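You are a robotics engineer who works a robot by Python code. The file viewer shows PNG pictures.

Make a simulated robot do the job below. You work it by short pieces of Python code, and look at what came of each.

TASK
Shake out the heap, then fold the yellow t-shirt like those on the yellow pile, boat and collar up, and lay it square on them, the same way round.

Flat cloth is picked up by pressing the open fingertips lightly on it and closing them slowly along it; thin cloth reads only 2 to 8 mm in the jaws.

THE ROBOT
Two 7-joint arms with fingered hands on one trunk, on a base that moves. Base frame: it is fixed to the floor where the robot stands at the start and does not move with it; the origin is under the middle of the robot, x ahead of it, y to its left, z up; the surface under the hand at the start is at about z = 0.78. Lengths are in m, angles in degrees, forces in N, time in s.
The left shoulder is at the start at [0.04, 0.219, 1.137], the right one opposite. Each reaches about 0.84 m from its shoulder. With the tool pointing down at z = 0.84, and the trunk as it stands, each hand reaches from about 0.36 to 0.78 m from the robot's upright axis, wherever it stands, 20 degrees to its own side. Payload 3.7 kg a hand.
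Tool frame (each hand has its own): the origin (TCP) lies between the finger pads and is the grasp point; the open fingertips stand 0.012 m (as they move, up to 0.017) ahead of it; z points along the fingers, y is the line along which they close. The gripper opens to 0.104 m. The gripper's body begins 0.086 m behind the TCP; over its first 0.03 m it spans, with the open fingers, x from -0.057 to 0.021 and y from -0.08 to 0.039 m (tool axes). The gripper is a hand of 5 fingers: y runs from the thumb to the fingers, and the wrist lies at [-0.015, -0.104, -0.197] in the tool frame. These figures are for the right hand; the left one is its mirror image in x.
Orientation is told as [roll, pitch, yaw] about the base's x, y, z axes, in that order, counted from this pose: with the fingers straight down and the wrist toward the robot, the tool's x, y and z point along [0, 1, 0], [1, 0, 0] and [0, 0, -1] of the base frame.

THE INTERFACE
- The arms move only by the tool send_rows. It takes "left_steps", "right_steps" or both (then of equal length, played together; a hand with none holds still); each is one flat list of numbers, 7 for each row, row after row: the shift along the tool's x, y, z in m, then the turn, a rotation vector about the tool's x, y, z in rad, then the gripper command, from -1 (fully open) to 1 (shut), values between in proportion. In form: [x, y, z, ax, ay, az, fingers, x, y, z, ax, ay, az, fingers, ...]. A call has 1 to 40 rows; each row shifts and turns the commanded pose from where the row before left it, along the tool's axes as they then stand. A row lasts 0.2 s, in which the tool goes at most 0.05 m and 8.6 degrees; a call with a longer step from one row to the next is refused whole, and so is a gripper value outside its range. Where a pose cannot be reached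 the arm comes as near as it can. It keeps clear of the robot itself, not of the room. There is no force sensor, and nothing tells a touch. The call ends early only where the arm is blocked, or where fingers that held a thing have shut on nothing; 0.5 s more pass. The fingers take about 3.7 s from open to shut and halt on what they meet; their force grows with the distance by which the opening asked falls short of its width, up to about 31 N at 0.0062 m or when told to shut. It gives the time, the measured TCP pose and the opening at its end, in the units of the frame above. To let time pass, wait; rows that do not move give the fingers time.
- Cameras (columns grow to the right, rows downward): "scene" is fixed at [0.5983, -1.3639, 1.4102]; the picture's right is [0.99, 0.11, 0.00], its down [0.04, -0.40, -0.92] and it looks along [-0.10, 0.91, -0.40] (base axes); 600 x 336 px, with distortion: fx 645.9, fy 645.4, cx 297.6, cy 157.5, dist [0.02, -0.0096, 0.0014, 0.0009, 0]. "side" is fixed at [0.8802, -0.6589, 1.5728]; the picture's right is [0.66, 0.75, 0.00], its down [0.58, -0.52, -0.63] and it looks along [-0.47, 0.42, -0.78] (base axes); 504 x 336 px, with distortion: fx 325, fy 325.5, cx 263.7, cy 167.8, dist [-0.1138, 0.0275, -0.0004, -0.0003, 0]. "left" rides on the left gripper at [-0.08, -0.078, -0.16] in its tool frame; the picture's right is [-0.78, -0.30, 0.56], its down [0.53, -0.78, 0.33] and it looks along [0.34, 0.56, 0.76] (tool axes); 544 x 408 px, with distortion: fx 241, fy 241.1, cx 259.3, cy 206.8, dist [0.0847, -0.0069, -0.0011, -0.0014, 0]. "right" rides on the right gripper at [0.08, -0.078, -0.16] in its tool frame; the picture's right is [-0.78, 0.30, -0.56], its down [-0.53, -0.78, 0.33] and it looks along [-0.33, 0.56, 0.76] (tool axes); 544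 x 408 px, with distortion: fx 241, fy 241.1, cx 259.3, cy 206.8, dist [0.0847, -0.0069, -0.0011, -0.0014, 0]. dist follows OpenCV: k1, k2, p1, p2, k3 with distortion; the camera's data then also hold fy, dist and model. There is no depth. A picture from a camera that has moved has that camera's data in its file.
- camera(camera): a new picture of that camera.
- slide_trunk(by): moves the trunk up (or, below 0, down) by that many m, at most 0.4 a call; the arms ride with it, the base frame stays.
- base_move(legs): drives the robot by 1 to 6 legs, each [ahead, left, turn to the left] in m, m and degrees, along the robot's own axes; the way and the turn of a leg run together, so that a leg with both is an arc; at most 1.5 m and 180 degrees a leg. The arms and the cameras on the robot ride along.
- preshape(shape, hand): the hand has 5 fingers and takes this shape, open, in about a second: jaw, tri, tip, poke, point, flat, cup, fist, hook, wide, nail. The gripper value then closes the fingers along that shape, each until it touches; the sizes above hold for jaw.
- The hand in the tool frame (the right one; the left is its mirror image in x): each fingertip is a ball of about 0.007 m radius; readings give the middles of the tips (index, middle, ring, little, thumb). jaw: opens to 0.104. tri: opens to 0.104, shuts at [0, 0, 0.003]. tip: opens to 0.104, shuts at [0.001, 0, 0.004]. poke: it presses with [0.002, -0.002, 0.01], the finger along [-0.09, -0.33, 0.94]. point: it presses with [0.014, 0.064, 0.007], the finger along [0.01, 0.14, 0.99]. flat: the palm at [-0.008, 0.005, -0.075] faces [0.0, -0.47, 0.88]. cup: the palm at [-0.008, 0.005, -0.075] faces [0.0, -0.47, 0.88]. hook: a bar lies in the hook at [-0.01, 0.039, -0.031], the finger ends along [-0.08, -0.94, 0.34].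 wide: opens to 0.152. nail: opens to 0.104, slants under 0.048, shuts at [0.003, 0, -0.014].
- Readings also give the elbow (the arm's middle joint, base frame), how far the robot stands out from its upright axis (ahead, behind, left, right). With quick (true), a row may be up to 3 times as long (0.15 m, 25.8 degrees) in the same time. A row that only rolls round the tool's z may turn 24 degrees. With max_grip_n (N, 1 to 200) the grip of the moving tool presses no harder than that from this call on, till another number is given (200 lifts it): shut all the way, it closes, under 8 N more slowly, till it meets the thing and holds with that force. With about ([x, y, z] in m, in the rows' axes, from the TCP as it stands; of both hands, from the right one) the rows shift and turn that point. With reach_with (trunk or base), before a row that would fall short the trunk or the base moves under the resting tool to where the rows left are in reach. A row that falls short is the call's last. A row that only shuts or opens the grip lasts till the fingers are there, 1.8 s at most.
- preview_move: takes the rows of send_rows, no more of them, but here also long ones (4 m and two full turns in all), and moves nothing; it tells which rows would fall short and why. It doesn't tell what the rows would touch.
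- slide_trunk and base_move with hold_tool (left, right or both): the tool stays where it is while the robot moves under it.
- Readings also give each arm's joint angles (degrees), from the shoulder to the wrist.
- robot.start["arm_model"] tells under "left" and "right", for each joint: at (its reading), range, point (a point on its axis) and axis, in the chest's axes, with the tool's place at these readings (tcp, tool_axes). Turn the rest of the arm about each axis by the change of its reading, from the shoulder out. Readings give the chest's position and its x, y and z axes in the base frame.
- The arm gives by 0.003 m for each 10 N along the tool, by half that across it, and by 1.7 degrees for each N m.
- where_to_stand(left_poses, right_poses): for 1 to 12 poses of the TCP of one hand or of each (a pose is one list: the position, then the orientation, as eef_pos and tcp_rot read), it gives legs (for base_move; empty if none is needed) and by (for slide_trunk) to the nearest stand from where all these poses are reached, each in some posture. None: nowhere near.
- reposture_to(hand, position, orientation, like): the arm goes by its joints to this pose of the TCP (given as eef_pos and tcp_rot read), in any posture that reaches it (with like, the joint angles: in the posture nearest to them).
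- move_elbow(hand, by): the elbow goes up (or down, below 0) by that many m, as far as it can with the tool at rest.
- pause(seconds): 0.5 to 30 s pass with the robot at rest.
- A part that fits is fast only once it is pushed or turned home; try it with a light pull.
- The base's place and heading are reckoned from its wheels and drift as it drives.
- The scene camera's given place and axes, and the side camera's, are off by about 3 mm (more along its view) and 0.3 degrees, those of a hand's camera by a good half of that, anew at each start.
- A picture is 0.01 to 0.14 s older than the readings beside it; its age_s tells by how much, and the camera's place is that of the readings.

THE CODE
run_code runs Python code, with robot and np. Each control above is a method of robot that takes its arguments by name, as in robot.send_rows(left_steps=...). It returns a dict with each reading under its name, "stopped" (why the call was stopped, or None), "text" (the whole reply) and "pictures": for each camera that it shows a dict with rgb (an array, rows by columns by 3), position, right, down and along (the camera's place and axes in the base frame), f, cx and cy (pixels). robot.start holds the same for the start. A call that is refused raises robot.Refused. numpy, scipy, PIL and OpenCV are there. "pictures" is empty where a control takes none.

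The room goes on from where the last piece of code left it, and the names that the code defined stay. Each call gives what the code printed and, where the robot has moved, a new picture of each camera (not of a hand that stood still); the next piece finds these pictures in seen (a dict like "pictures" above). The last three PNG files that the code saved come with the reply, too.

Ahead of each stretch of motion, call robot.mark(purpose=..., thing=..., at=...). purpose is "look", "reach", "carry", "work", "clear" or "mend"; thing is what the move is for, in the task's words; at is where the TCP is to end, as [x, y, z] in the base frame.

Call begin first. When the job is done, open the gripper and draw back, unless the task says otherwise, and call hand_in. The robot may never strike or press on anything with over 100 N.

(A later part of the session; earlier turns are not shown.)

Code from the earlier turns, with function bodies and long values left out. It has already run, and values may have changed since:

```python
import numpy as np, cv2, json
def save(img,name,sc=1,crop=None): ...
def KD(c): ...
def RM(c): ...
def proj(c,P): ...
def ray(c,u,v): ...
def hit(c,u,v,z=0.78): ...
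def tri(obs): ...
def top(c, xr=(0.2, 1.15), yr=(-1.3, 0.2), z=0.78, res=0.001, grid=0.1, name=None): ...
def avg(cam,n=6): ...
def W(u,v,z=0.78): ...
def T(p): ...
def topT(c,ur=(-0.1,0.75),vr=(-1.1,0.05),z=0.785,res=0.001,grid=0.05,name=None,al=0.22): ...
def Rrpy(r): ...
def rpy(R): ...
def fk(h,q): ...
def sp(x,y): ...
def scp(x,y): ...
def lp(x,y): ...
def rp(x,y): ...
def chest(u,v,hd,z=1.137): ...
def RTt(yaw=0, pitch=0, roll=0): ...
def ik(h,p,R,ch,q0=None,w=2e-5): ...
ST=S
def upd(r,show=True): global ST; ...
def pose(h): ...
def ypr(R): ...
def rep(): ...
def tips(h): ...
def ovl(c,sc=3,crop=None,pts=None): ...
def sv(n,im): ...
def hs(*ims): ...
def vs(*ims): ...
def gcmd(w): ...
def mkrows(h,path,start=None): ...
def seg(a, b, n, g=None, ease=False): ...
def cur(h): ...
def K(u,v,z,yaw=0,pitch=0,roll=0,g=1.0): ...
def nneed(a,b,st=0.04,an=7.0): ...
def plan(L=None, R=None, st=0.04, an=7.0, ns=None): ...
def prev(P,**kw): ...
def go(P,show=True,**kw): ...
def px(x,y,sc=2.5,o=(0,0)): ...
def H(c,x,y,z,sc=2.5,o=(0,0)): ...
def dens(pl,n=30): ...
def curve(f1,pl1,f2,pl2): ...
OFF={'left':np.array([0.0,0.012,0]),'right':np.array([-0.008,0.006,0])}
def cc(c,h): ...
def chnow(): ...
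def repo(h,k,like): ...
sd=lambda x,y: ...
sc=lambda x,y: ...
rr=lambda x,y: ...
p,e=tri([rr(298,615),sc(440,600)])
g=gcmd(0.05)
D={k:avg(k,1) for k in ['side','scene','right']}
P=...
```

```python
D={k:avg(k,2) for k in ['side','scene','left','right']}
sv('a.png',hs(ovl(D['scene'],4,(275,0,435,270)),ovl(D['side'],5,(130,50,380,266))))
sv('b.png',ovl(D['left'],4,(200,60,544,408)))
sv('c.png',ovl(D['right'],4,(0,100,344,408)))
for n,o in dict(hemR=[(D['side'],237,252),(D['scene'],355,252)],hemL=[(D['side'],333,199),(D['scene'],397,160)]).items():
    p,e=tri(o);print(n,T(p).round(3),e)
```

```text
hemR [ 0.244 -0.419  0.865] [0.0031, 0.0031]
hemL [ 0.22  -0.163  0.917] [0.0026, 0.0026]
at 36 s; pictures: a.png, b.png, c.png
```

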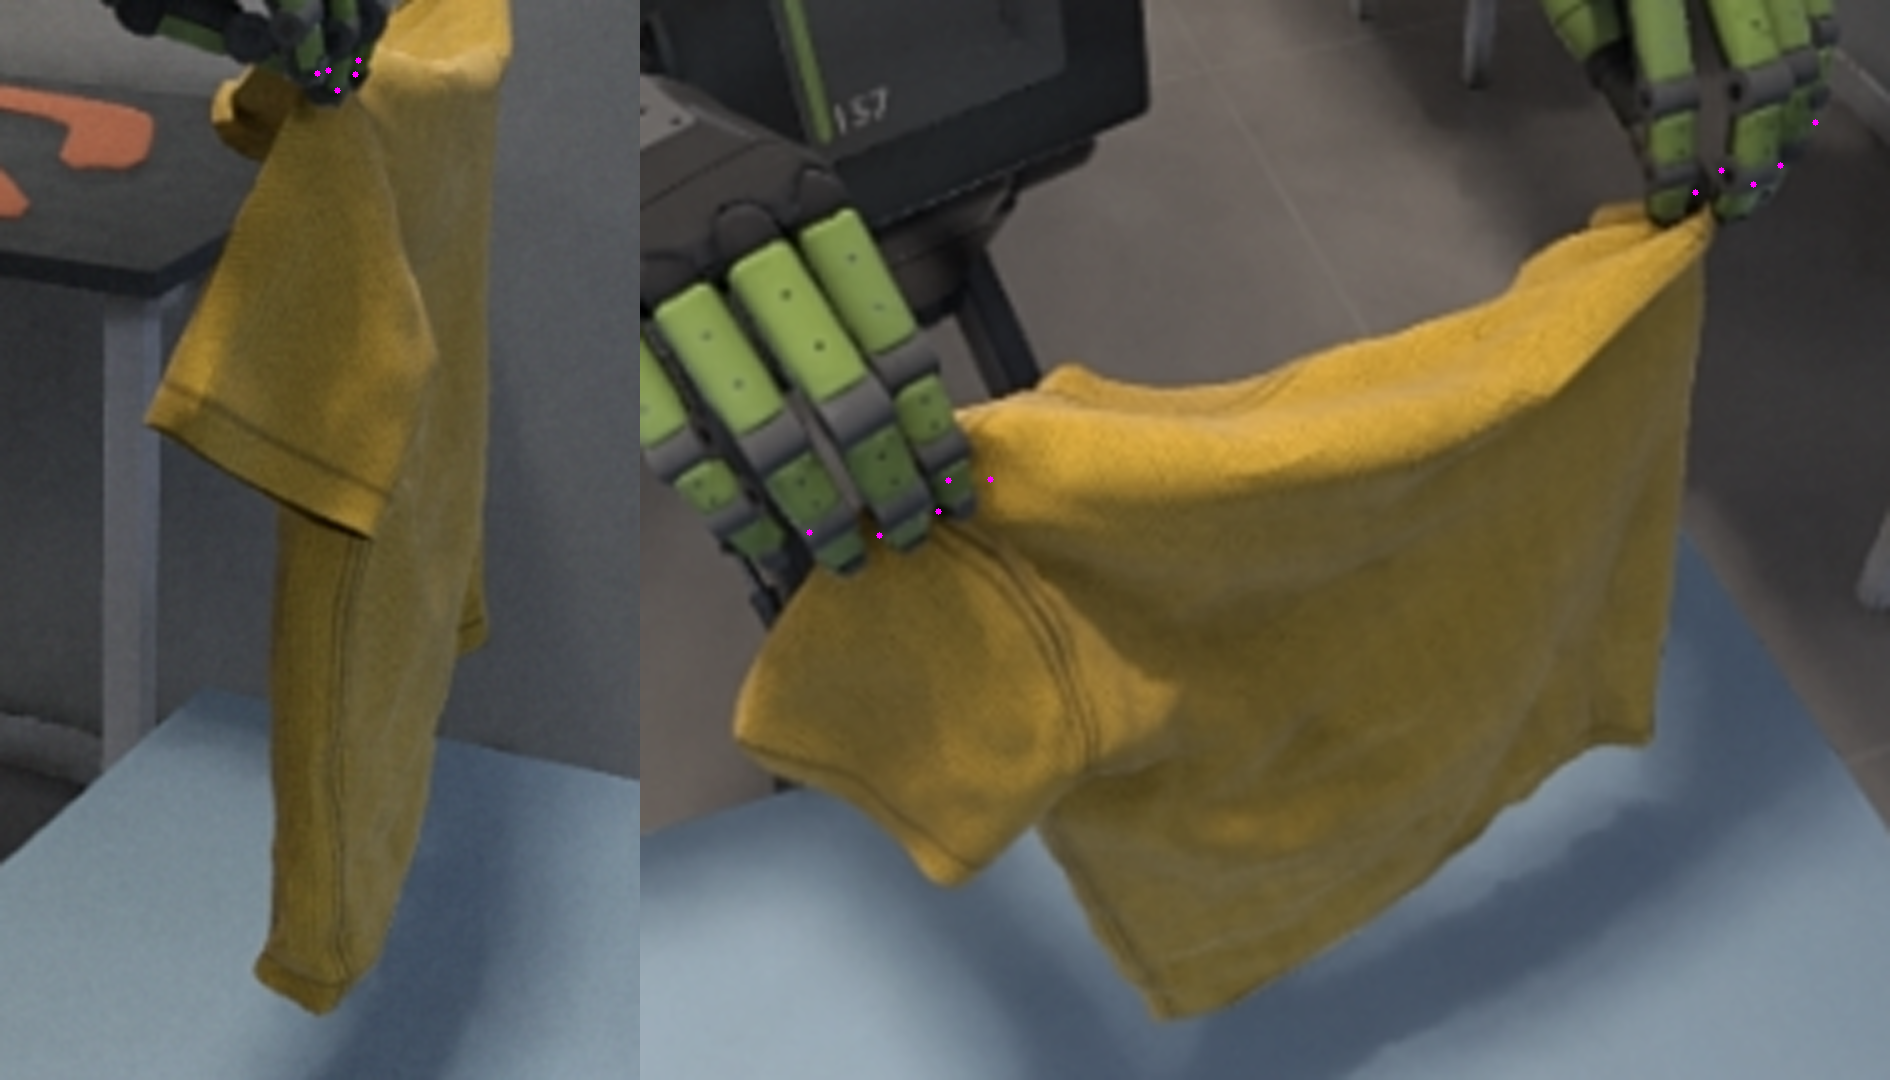

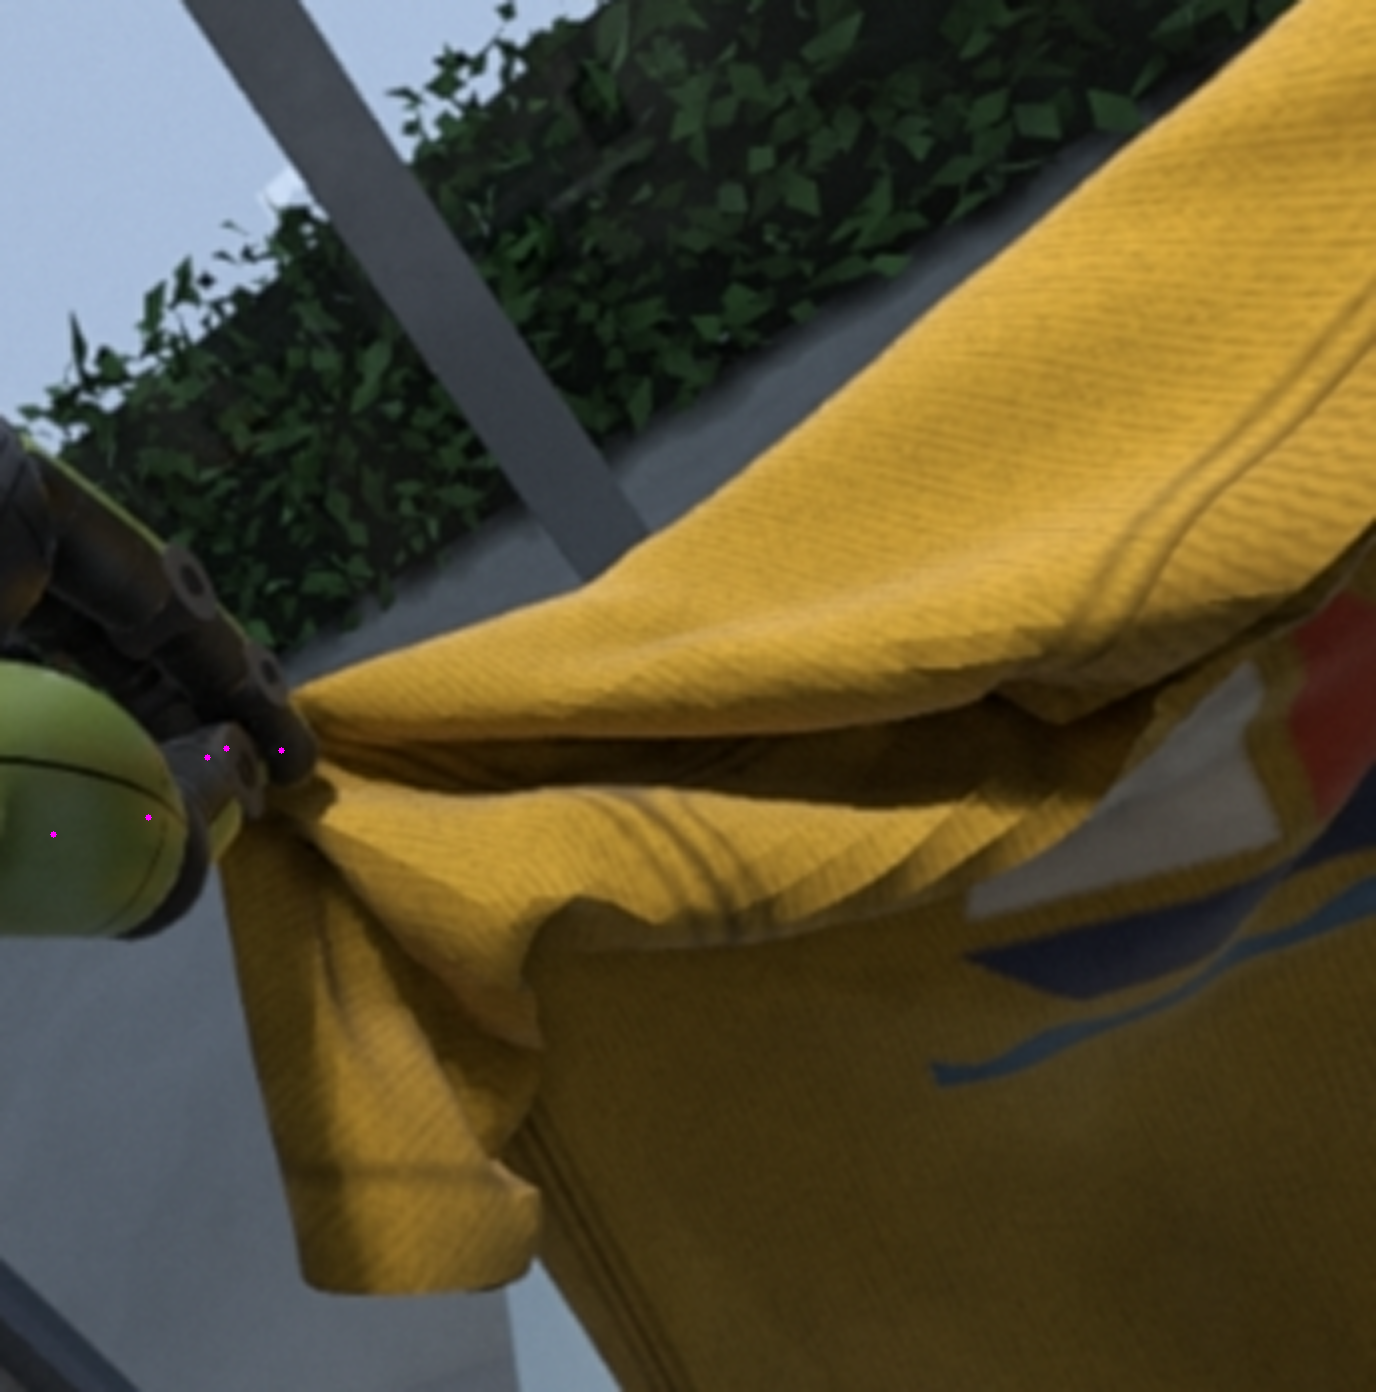

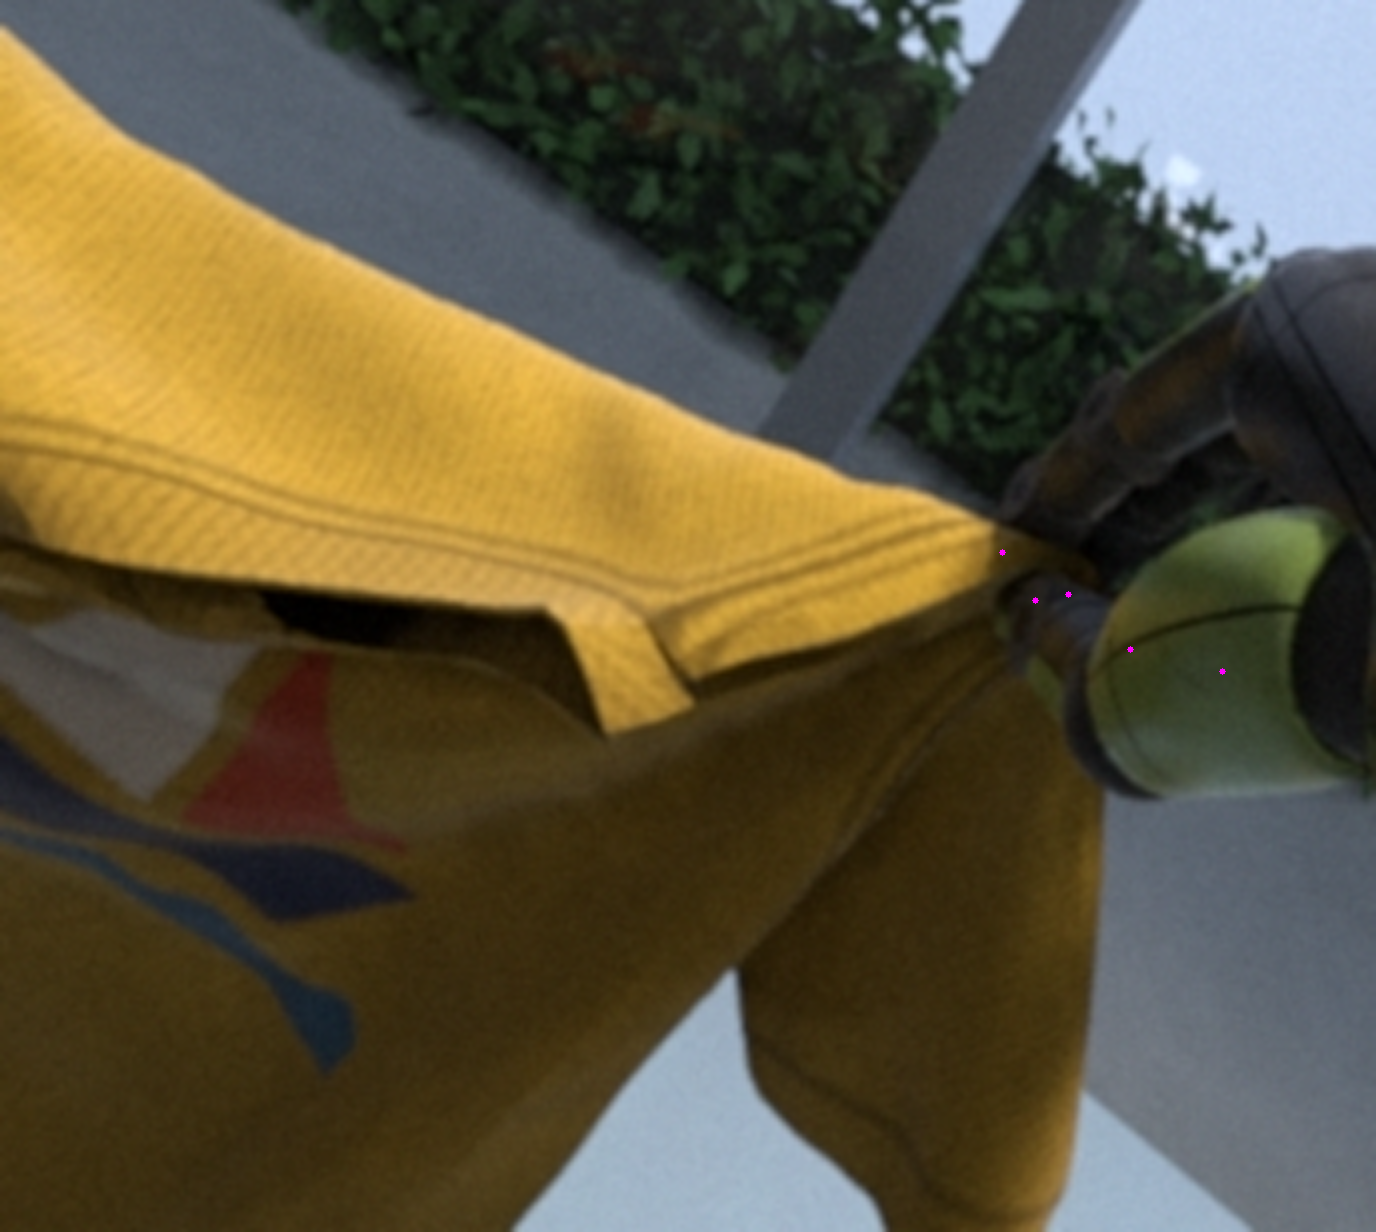

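```python
Ls=[];Rs=[]
for s in (0.33,0.66,1.0):
    a=np.radians(90-62*s); rz=1.239+0.035*s; rv=-0.458+0.10*s; ru=0.244-0.01*s
    Rs.append(K(ru,rv,rz,20+5*s,40,5))
    Ls.append(K(ru-0.045,rv+0.26*np.sin(a),rz-0.26*np.cos(a),5*s,40-28*s,-55*s))
P1=plan(Ls,Rs,st=0.03)
q=prev(P1)
g=gcmd(0.05)
for ex in ([K(0.17,-0.15,1.02,10,10,-65,g),K(0.2,-0.3,1.0,15,5,-75,g)],[K(0.17,-0.15,1.02,25,10,-65,g),K(0.2,-0.3,1.0,50,5,-80,g)]):
    q=prev(plan(Ls+ex,Rs+[Rs[-1]]*2,st=0.05))
```

```text
every row is in reach
left fingertips at the last pose, as now bent (base frame): [[0.609, -0.304, 1.047], [0.623, -0.299, 1.034], [0.622, -0.286, 1.022], [0.63, -0.269, 1.018], [0.616, -0.297, 1.044]]
right fingertips at the last pose, as now bent (base frame): [[0.617, -0.424, 1.278], [0.619, -0.44, 1.278], [0.615, -0.458, 1.276], [0.61, -0.474, 1.285], [0.608, -0.432, 1.277]]
every row is in reach
left fingertips at the last pose, as now bent (base frame): [[0.598, -0.366, 1.004], [0.609, -0.365, 0.988], [0.604, -0.356, 0.973], [0.608, -0.341, 0.962], [0.603, -0.361, 0.998]]
right fingertips at the last pose, as now bent (base frame): [[0.617, -0.424, 1.278], [0.619, -0.44, 1.278], [0.615, -0.458, 1.276], [0.61, -0.474, 1.285], [0.608, -0.432, 1.277]]
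left hand would fall short: row 15, 16 (row 15: the arm would meet the robot's body; short by 0.013 m and 2.0 degrees; another posture of the arm reaches the last pose; with reach_with the robot looks for a place from which the rows are in reach)
left fingertips at the last pose, as now bent (base frame): [[0.6, -0.365, 1.004], [0.608, -0.359, 0.988], [0.6, -0.356, 0.972], [0.596, -0.342, 0.96], [0.601, -0.358, 0.997]]
right fingertips at the last pose, as now bent (base frame): [[0.617, -0.424, 1.278], [0.619, -0.44, 1.278], [0.615, -0.458, 1.276], [0.61, -0.474, 1.285], [0.608, -0.432, 1.277]]
at 36 s; pictures: scene, side
```

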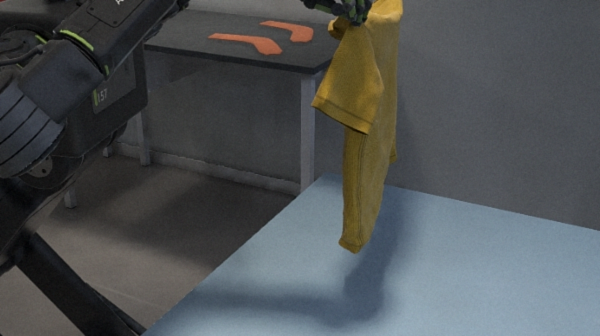

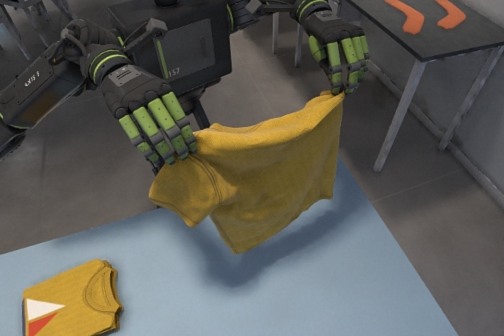

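```python
Ls=[];Rs=[]
for s in (0.33,0.66,1.0):
    a=np.radians(90-62*s); rz=1.239+0.035*s; rv=-0.458+0.10*s; ru=0.244+0.006*s
    Rs.append(K(ru,rv,rz,20-5*s,40,5))
    Ls.append(K(ru-0.045,rv+0.26*np.sin(a),rz-0.26*np.cos(a),5*s,40-28*s,-55*s))
g=gcmd(0.05)
robot.mark(purpose='mend',thing='left shoulder of the yellow t-shirt: grip anew at its seam',at=W(0.2,-0.29,1.0).tolist())
r=go(plan(Ls,Rs,st=0.035),False)
r=go(plan([(Ls[-1][0],Ls[-1][1],g),K(0.19,-0.17,1.04,8,10,-62,g)],None,ns=[2,3]))
D={k:avg(k,1) for k in ['side','scene','left','right']}
sv('a.png',hs(ovl(D['scene'],4,(275,0,475,290)),ovl(D['side'],5,(180,50,380,282))))
sv('b.png',ovl(D['left'],2.5))
```

```text
t 40.2 stopped None base [-0.34  -0.413] 15.2 chest z 1.1372
  left [ 0.1893 -0.1688  1.0394] [  7.6  10.3 -61.7] w 0.0502 q [75.8, 53.2, -76.6, 93.6, -58.8, 23.2, -157.3] elb [-0.23  0.1   1.09]
  right [ 0.2501 -0.3575  1.2733] [15.2 40.   4.8] w 0.0038 q [103.8, 33.2, -64.5, 103.3, 40.1, -82.6, 62.3] elb [ 0.05 -0.7   1.21]
at 40 s; pictures: scene, right, left, side, a.png, b.png
```

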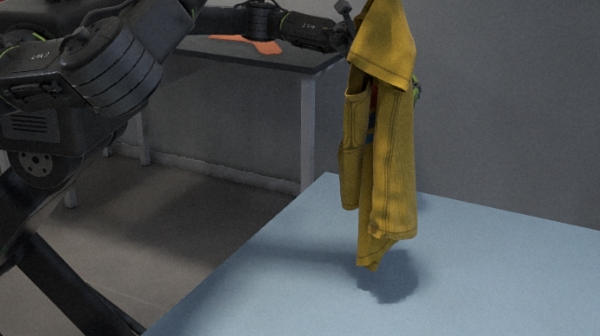

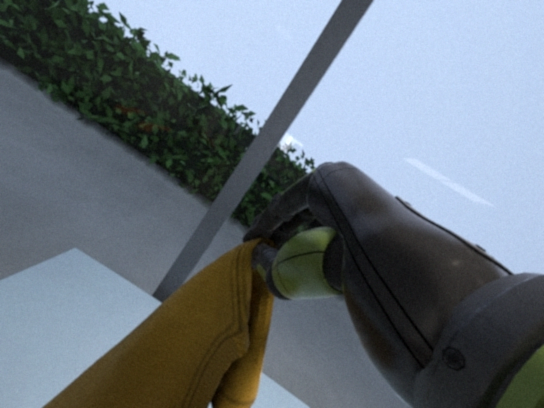

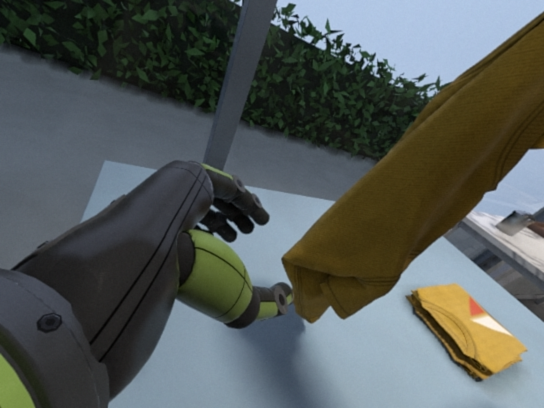

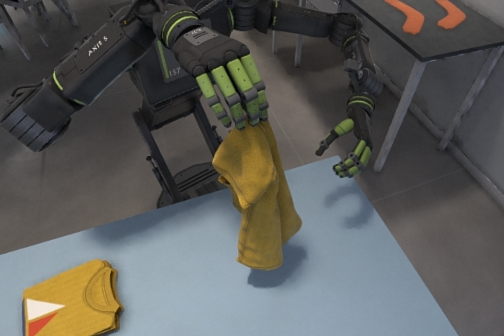

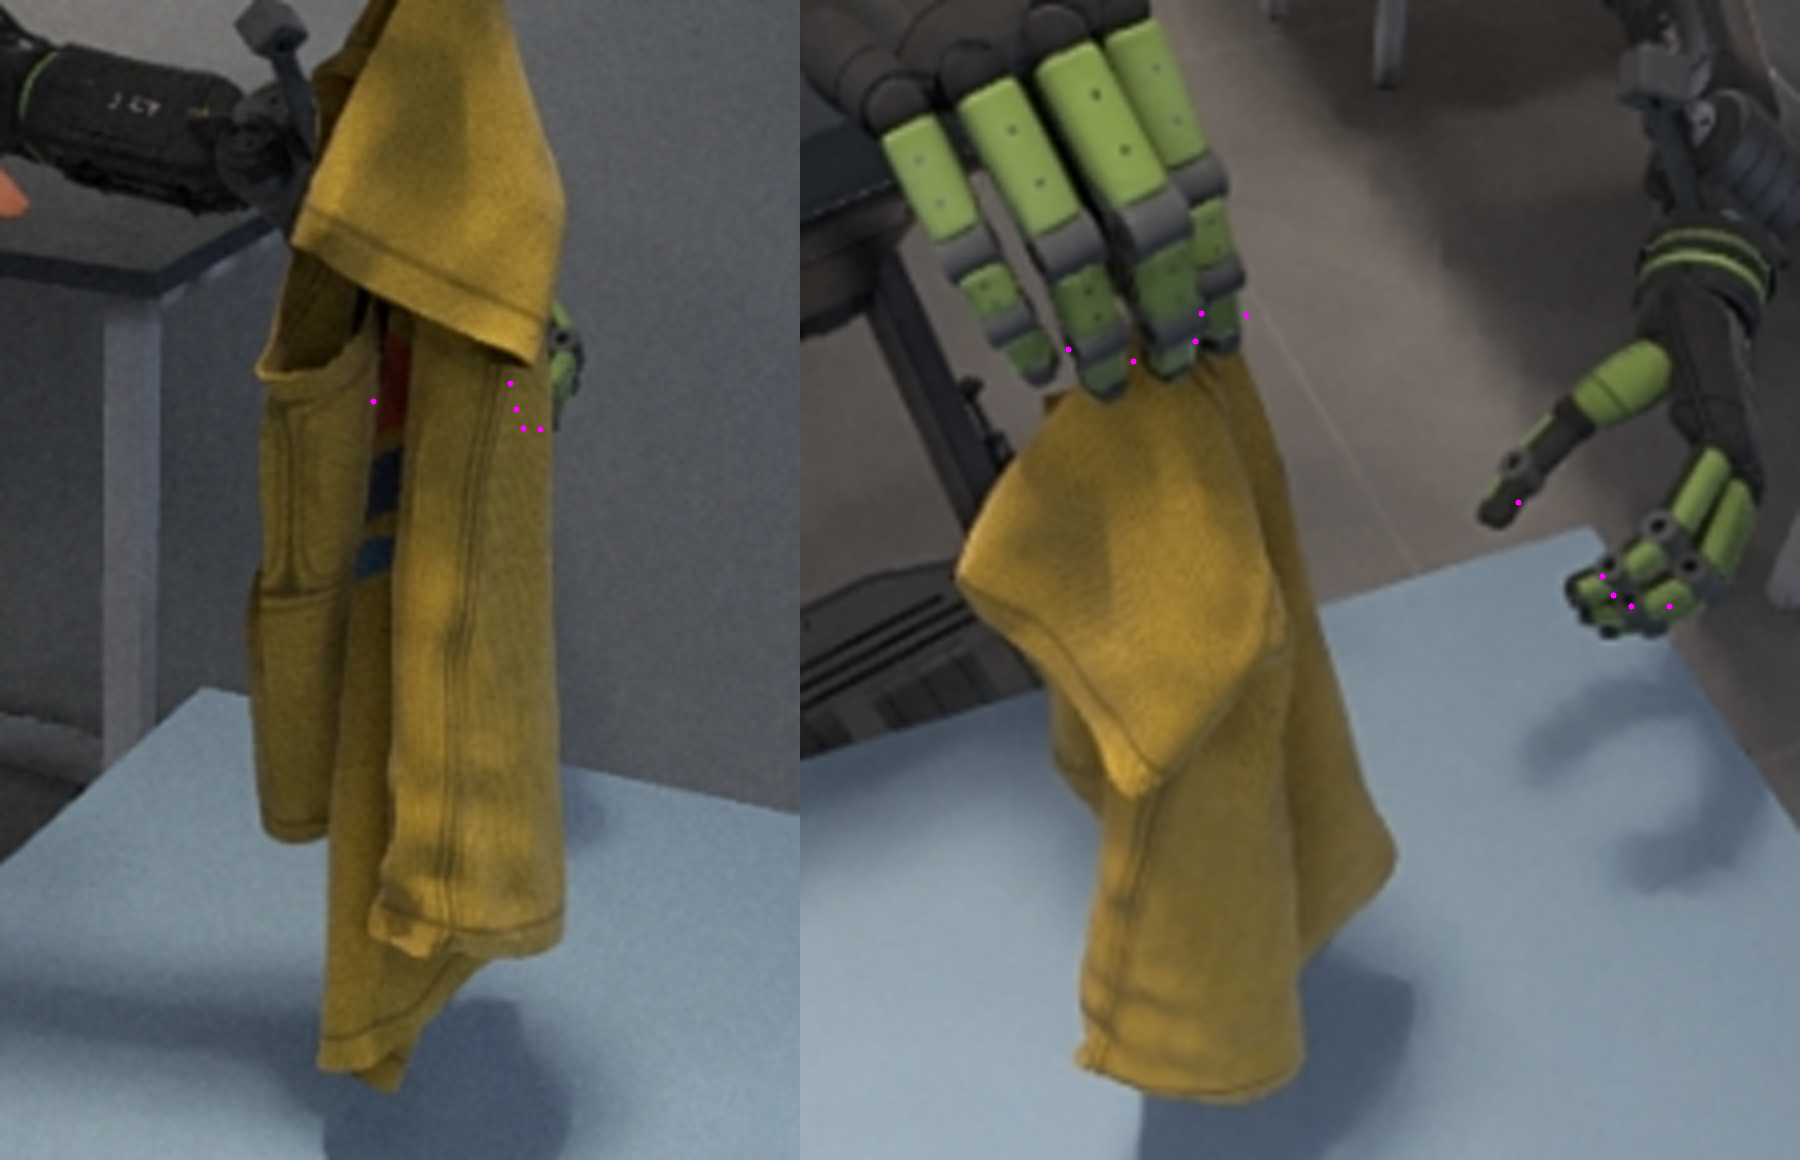

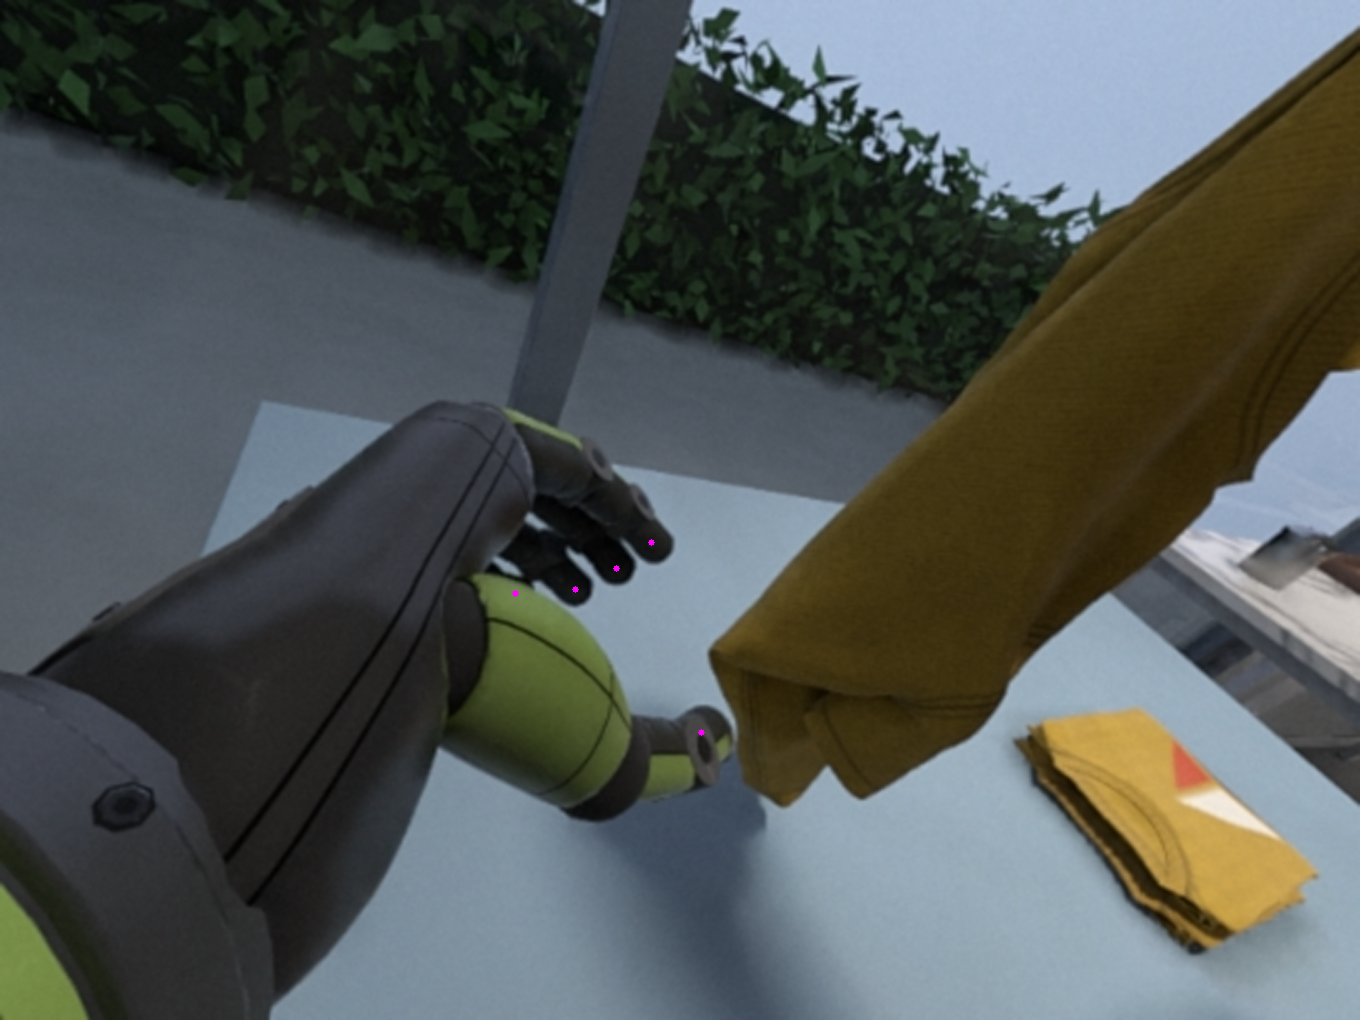

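```python
D={k:avg(k,2) for k in ['side','scene','left','right']}
sv('a.png',hs(ovl(D['scene'],8,(325,70,405,220)),ovl(D['left'],7,(270,160,470,330))))
sc=lambda x,y:(D['scene'],*px(x,y,4,(275,0)))
ll=lambda x,y:(cc(D['left'],'left'),*px(x,y))
p,e=tri([sc(262,375),ll(1250,480)]);print('collar tip',T(p),e)
p,e=tri([sc(262,592),ll(1000,705)]);print('seam near',T(p),e)
p,e=tri([sc(275,838),ll(863,797)]);print('cuff',T(p),e)
for q in [(295,592),(335,588),(295,500),(295,400)]:
    c,u,v=sc(*q); d=ray(c,u,v)
    print(q,[T(c['position']+d*t).round(3).tolist() for t in (0.98,1.0,1.02,1.04)])
```

```text
collar tip [ 0.21398156 -0.42759737  1.1250714 ] [0.0017, 0.0017]
seam near [ 0.1841451  -0.35986497  1.01059965] [0.0013, 0.0013]
cuff [ 0.19588335 -0.36491611  0.90491842] [0.0007, 0.0007]
(295, 592) [[0.215, -0.398, 1.031], [0.208, -0.381, 1.023], [0.201, -0.364, 1.015], [0.194, -0.347, 1.008]]
(335, 588) [[0.229, -0.392, 1.033], [0.222, -0.374, 1.025], [0.215, -0.357, 1.017], [0.209, -0.34, 1.01]]
(295, 500) [[0.209, -0.386, 1.063], [0.202, -0.369, 1.056], [0.195, -0.352, 1.049], [0.188, -0.335, 1.042]]
(295, 400) [[0.203, -0.375, 1.099], [0.196, -0.358, 1.092], [0.189, -0.34, 1.086], [0.181, -0.323, 1.079]]
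at 43 s; pictures: none, as the robot has not moved
```

View /workdir/runs/start0/a.png

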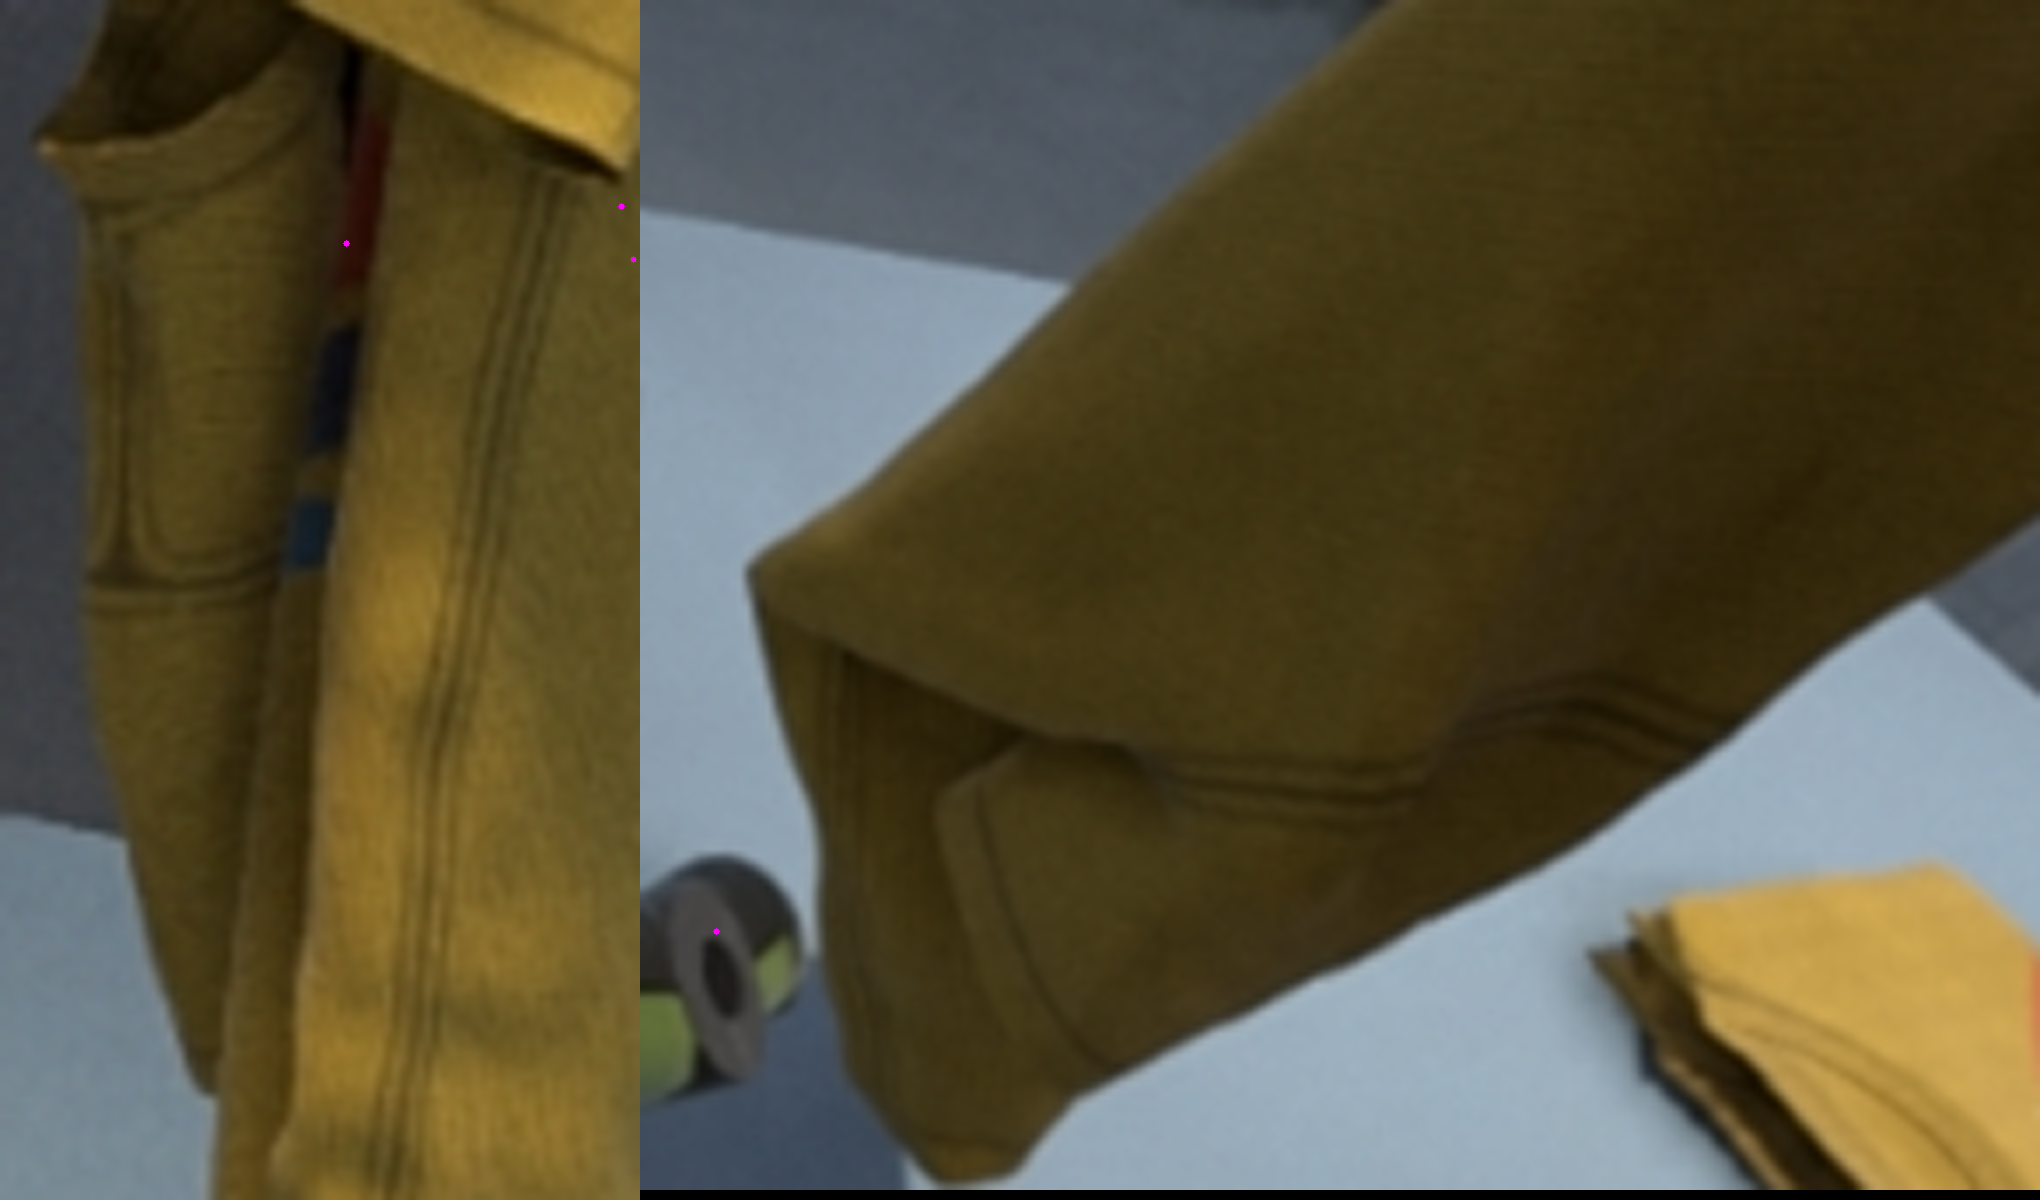

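```python
for (u,v,z,yw,pi,ro) in [(0.25,-0.33,1.26,-30,40,5),(0.25,-0.33,1.26,-45,40,5),(0.25,-0.33,1.26,-60,40,5),(0.25,-0.33,1.25,-30,20,5),(0.25,-0.33,1.25,-50,20,15),(0.25,-0.33,1.25,-50,40,30),(0.25,-0.33,1.25,-70,30,40),(0.28,-0.40,1.25,-60,40,10)]:
    r=robot.preview_move(right_steps=mkrows('right',plan(None,[K(u,v,z,yw,pi,ro)])['right']));print((u,v,z,yw,pi,ro),r['text'].split('\n')[0][:230])
g=gcmd(0.05)
for (u,v,z,yw,pi,ro) in [(0.19,-0.31,1.02,35,5,-80),(0.19,-0.31,1.02,50,5,-80),(0.22,-0.28,1.02,60,5,-80),(0.22,-0.31,1.02,45,5,-60)]:
    r=robot.preview_move(left_steps=mkrows('left',plan([K(u,v,z,yw,pi,ro,g)],None)['left']));print((u,v,z,yw,pi,ro),r['text'].split('\n')[0][:230])
D={k:avg(k,1) for k in ['side','scene','left','right']}
sv('a.png',hs(ovl(D['scene'],4,(315,0,445,290)),ovl(D['left'],4,(250,60,544,350))))
```

```text
(0.25, -0.33, 1.26, -30, 40, 5) every row is in reach
(0.25, -0.33, 1.26, -45, 40, 5) every row is in reach
(0.25, -0.33, 1.26, -60, 40, 5) right hand would fall short: row 11 (row 11: the arm would meet the robot's body; short by 0.002 m and 4.0 degrees; no clear posture reaches the last pose from here; it does with the base 0.071 m ahead and 0.071 to the left; it do
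(0.25, -0.33, 1.25, -30, 20, 5) every row is in reach
(0.25, -0.33, 1.25, -50, 20, 15) every row is in reach
(0.25, -0.33, 1.25, -50, 40, 30) every row is in reach
(0.25, -0.33, 1.25, -70, 30, 40) every row is in reach
(0.28, -0.4, 1.25, -60, 40, 10) every row is in reach
(0.19, -0.31, 1.02, 35, 5, -80) every row is in reach
(0.19, -0.31, 1.02, 50, 5, -80) every row is in reach
(0.22, -0.28, 1.02, 60, 5, -80) every row is in reach
(0.22, -0.31, 1.02, 45, 5, -60) every row is in reach
at 44 s; pictures: scene, side, a.png
```

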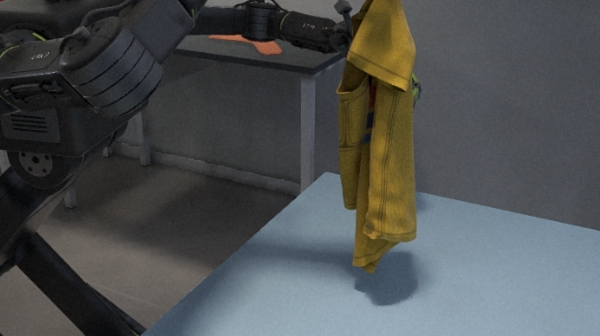

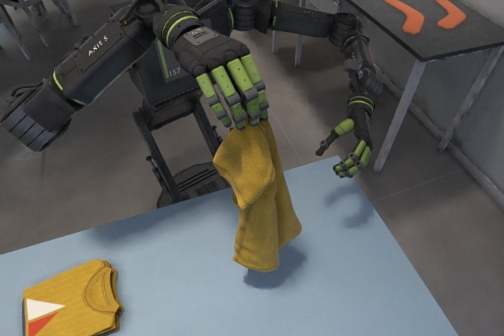

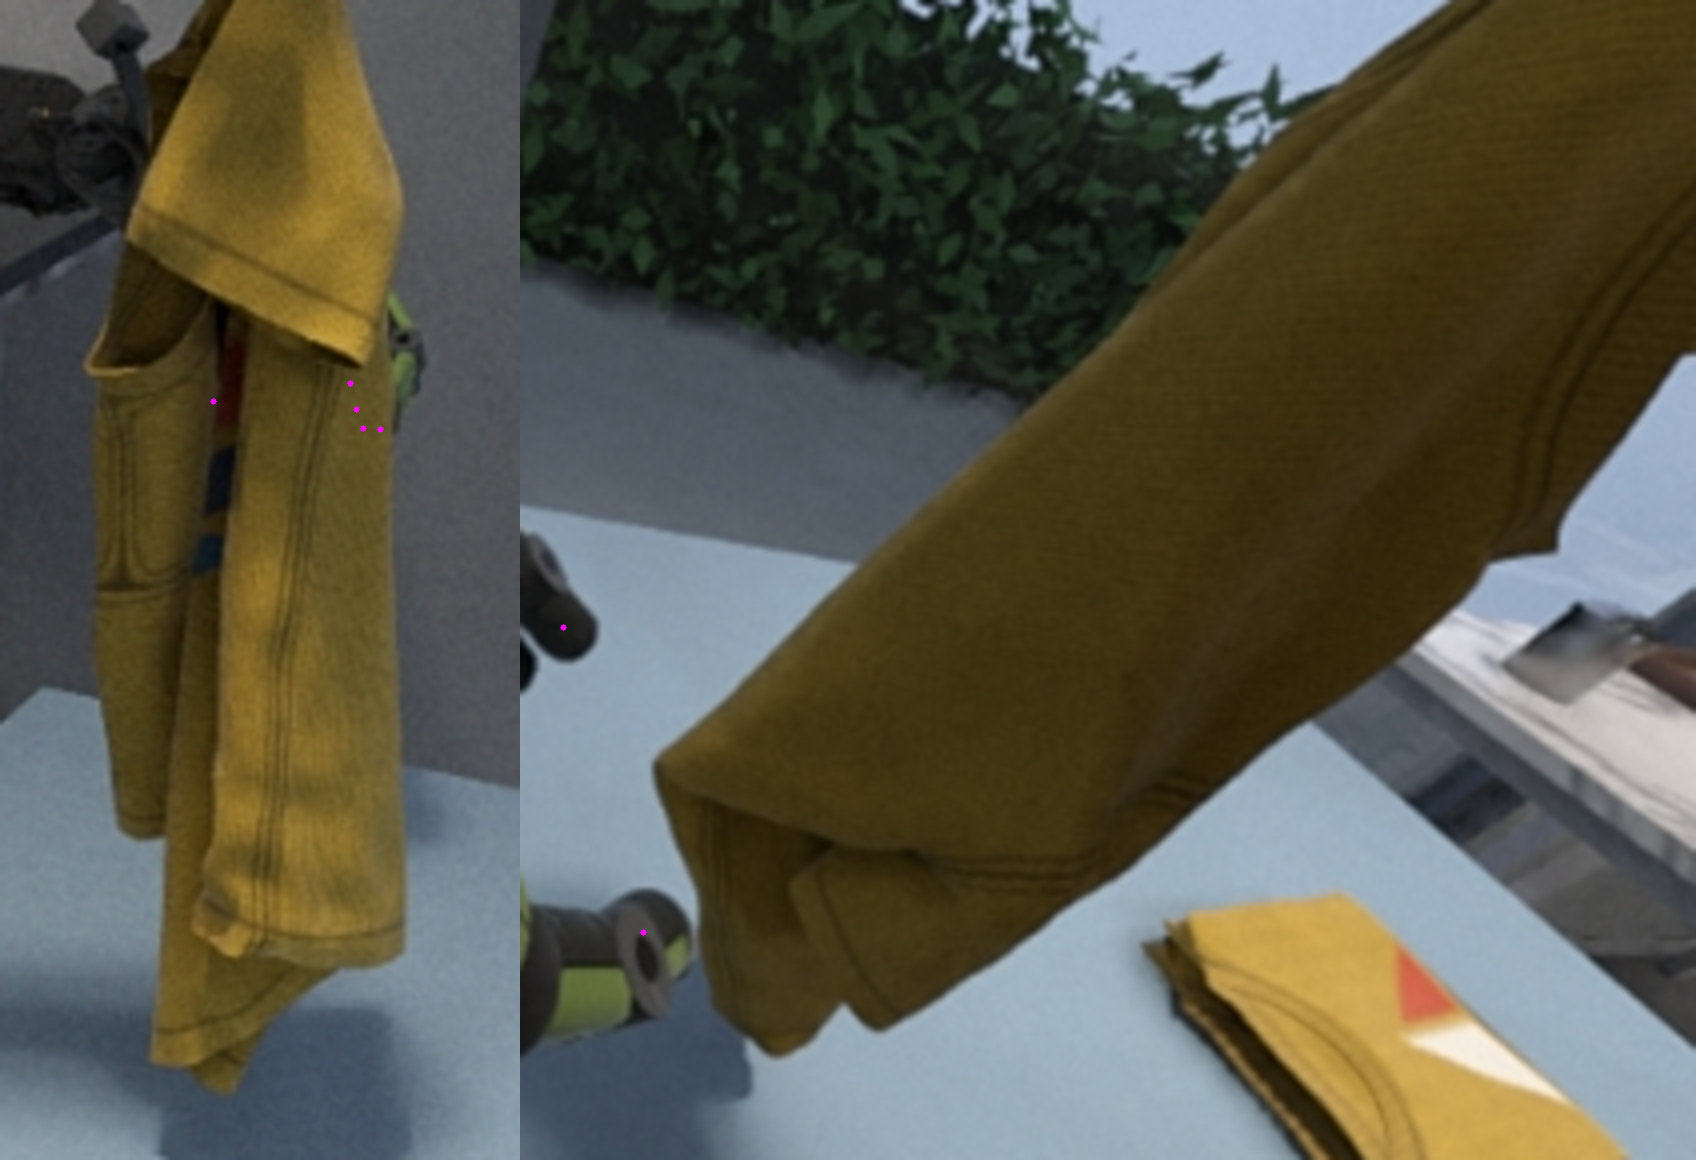

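```python
g=gcmd(0.055)
for kR in [K(0.30,-0.34,1.265,-65,35,15),K(0.30,-0.36,1.265,-62,35,15),K(0.28,-0.40,1.26,-60,40,10)]:
    P=plan([K(0.16,-0.20,1.03,42,5,-75,g)],[kR],an=6)
    q=prev(P)
    if 'every row is in reach' in q['text']:
        r=go(P);break
robot.pause(seconds=1.0)
D={k:avg(k,1) for k in ['side','scene','left','right']}
sv('a.png',hs(ovl(D['scene'],4,(275,0,475,290)),ovl(D['side'],5,(200,50,400,282))))
sv('b.png',ovl(D['left'],2.5))
```

```text
right hand would fall short: row 13 (row 13: the arm would meet the robot's body; short by 0.003 m and 3.0 degrees; the last pose is in reach with the trunk moved by 0.05 m; with reach_with the robot looks for a place from which the rows are in reach)
left fingertips at the last pose, as now bent (base frame): [[0.626, -0.25, 1.038], [0.626, -0.246, 1.022], [0.624, -0.238, 1.006], [0.622, -0.221, 0.995], [0.565, -0.271, 1.027]]
right fingertips at the last pose, as now bent (base frame): [[0.681, -0.448, 1.27], [0.666, -0.45, 1.267], [0.648, -0.448, 1.263], [0.63, -0.446, 1.27], [0.672, -0.439, 1.268]]
every row is in reach
left fingertips at the last pose, as now bent (base frame): [[0.626, -0.25, 1.038], [0.626, -0.245, 1.021], [0.624, -0.237, 1.006], [0.622, -0.221, 0.995], [0.565, -0.271, 1.027]]
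right fingertips at the last pose, as now bent (base frame): [[0.674, -0.466, 1.27], [0.659, -0.469, 1.267], [0.642, -0.468, 1.263], [0.624, -0.467, 1.27], [0.665, -0.458, 1.268]]
t 47.9 stopped None base [-0.34  -0.413] 15.2 chest z 1.1371
  left [ 0.1602 -0.1993  1.0298] [ 42.4   4.5 -75.1] w 0.0541 q [116.3, 41.3, -139.5, 124.1, -18.4, -52.9, -153.4] elb [-0.19  0.06  1.23]
  right [ 0.2997 -0.36    1.2657] [-62.3  35.   15.2] w 0.0038 q [116.0, -12.1, -93.8, 31.9, 33.0, -114.3, 92.2] elb [-0.   -0.46  1.27]
at 49 s; pictures: scene, right, left, side, a.png, b.png
```

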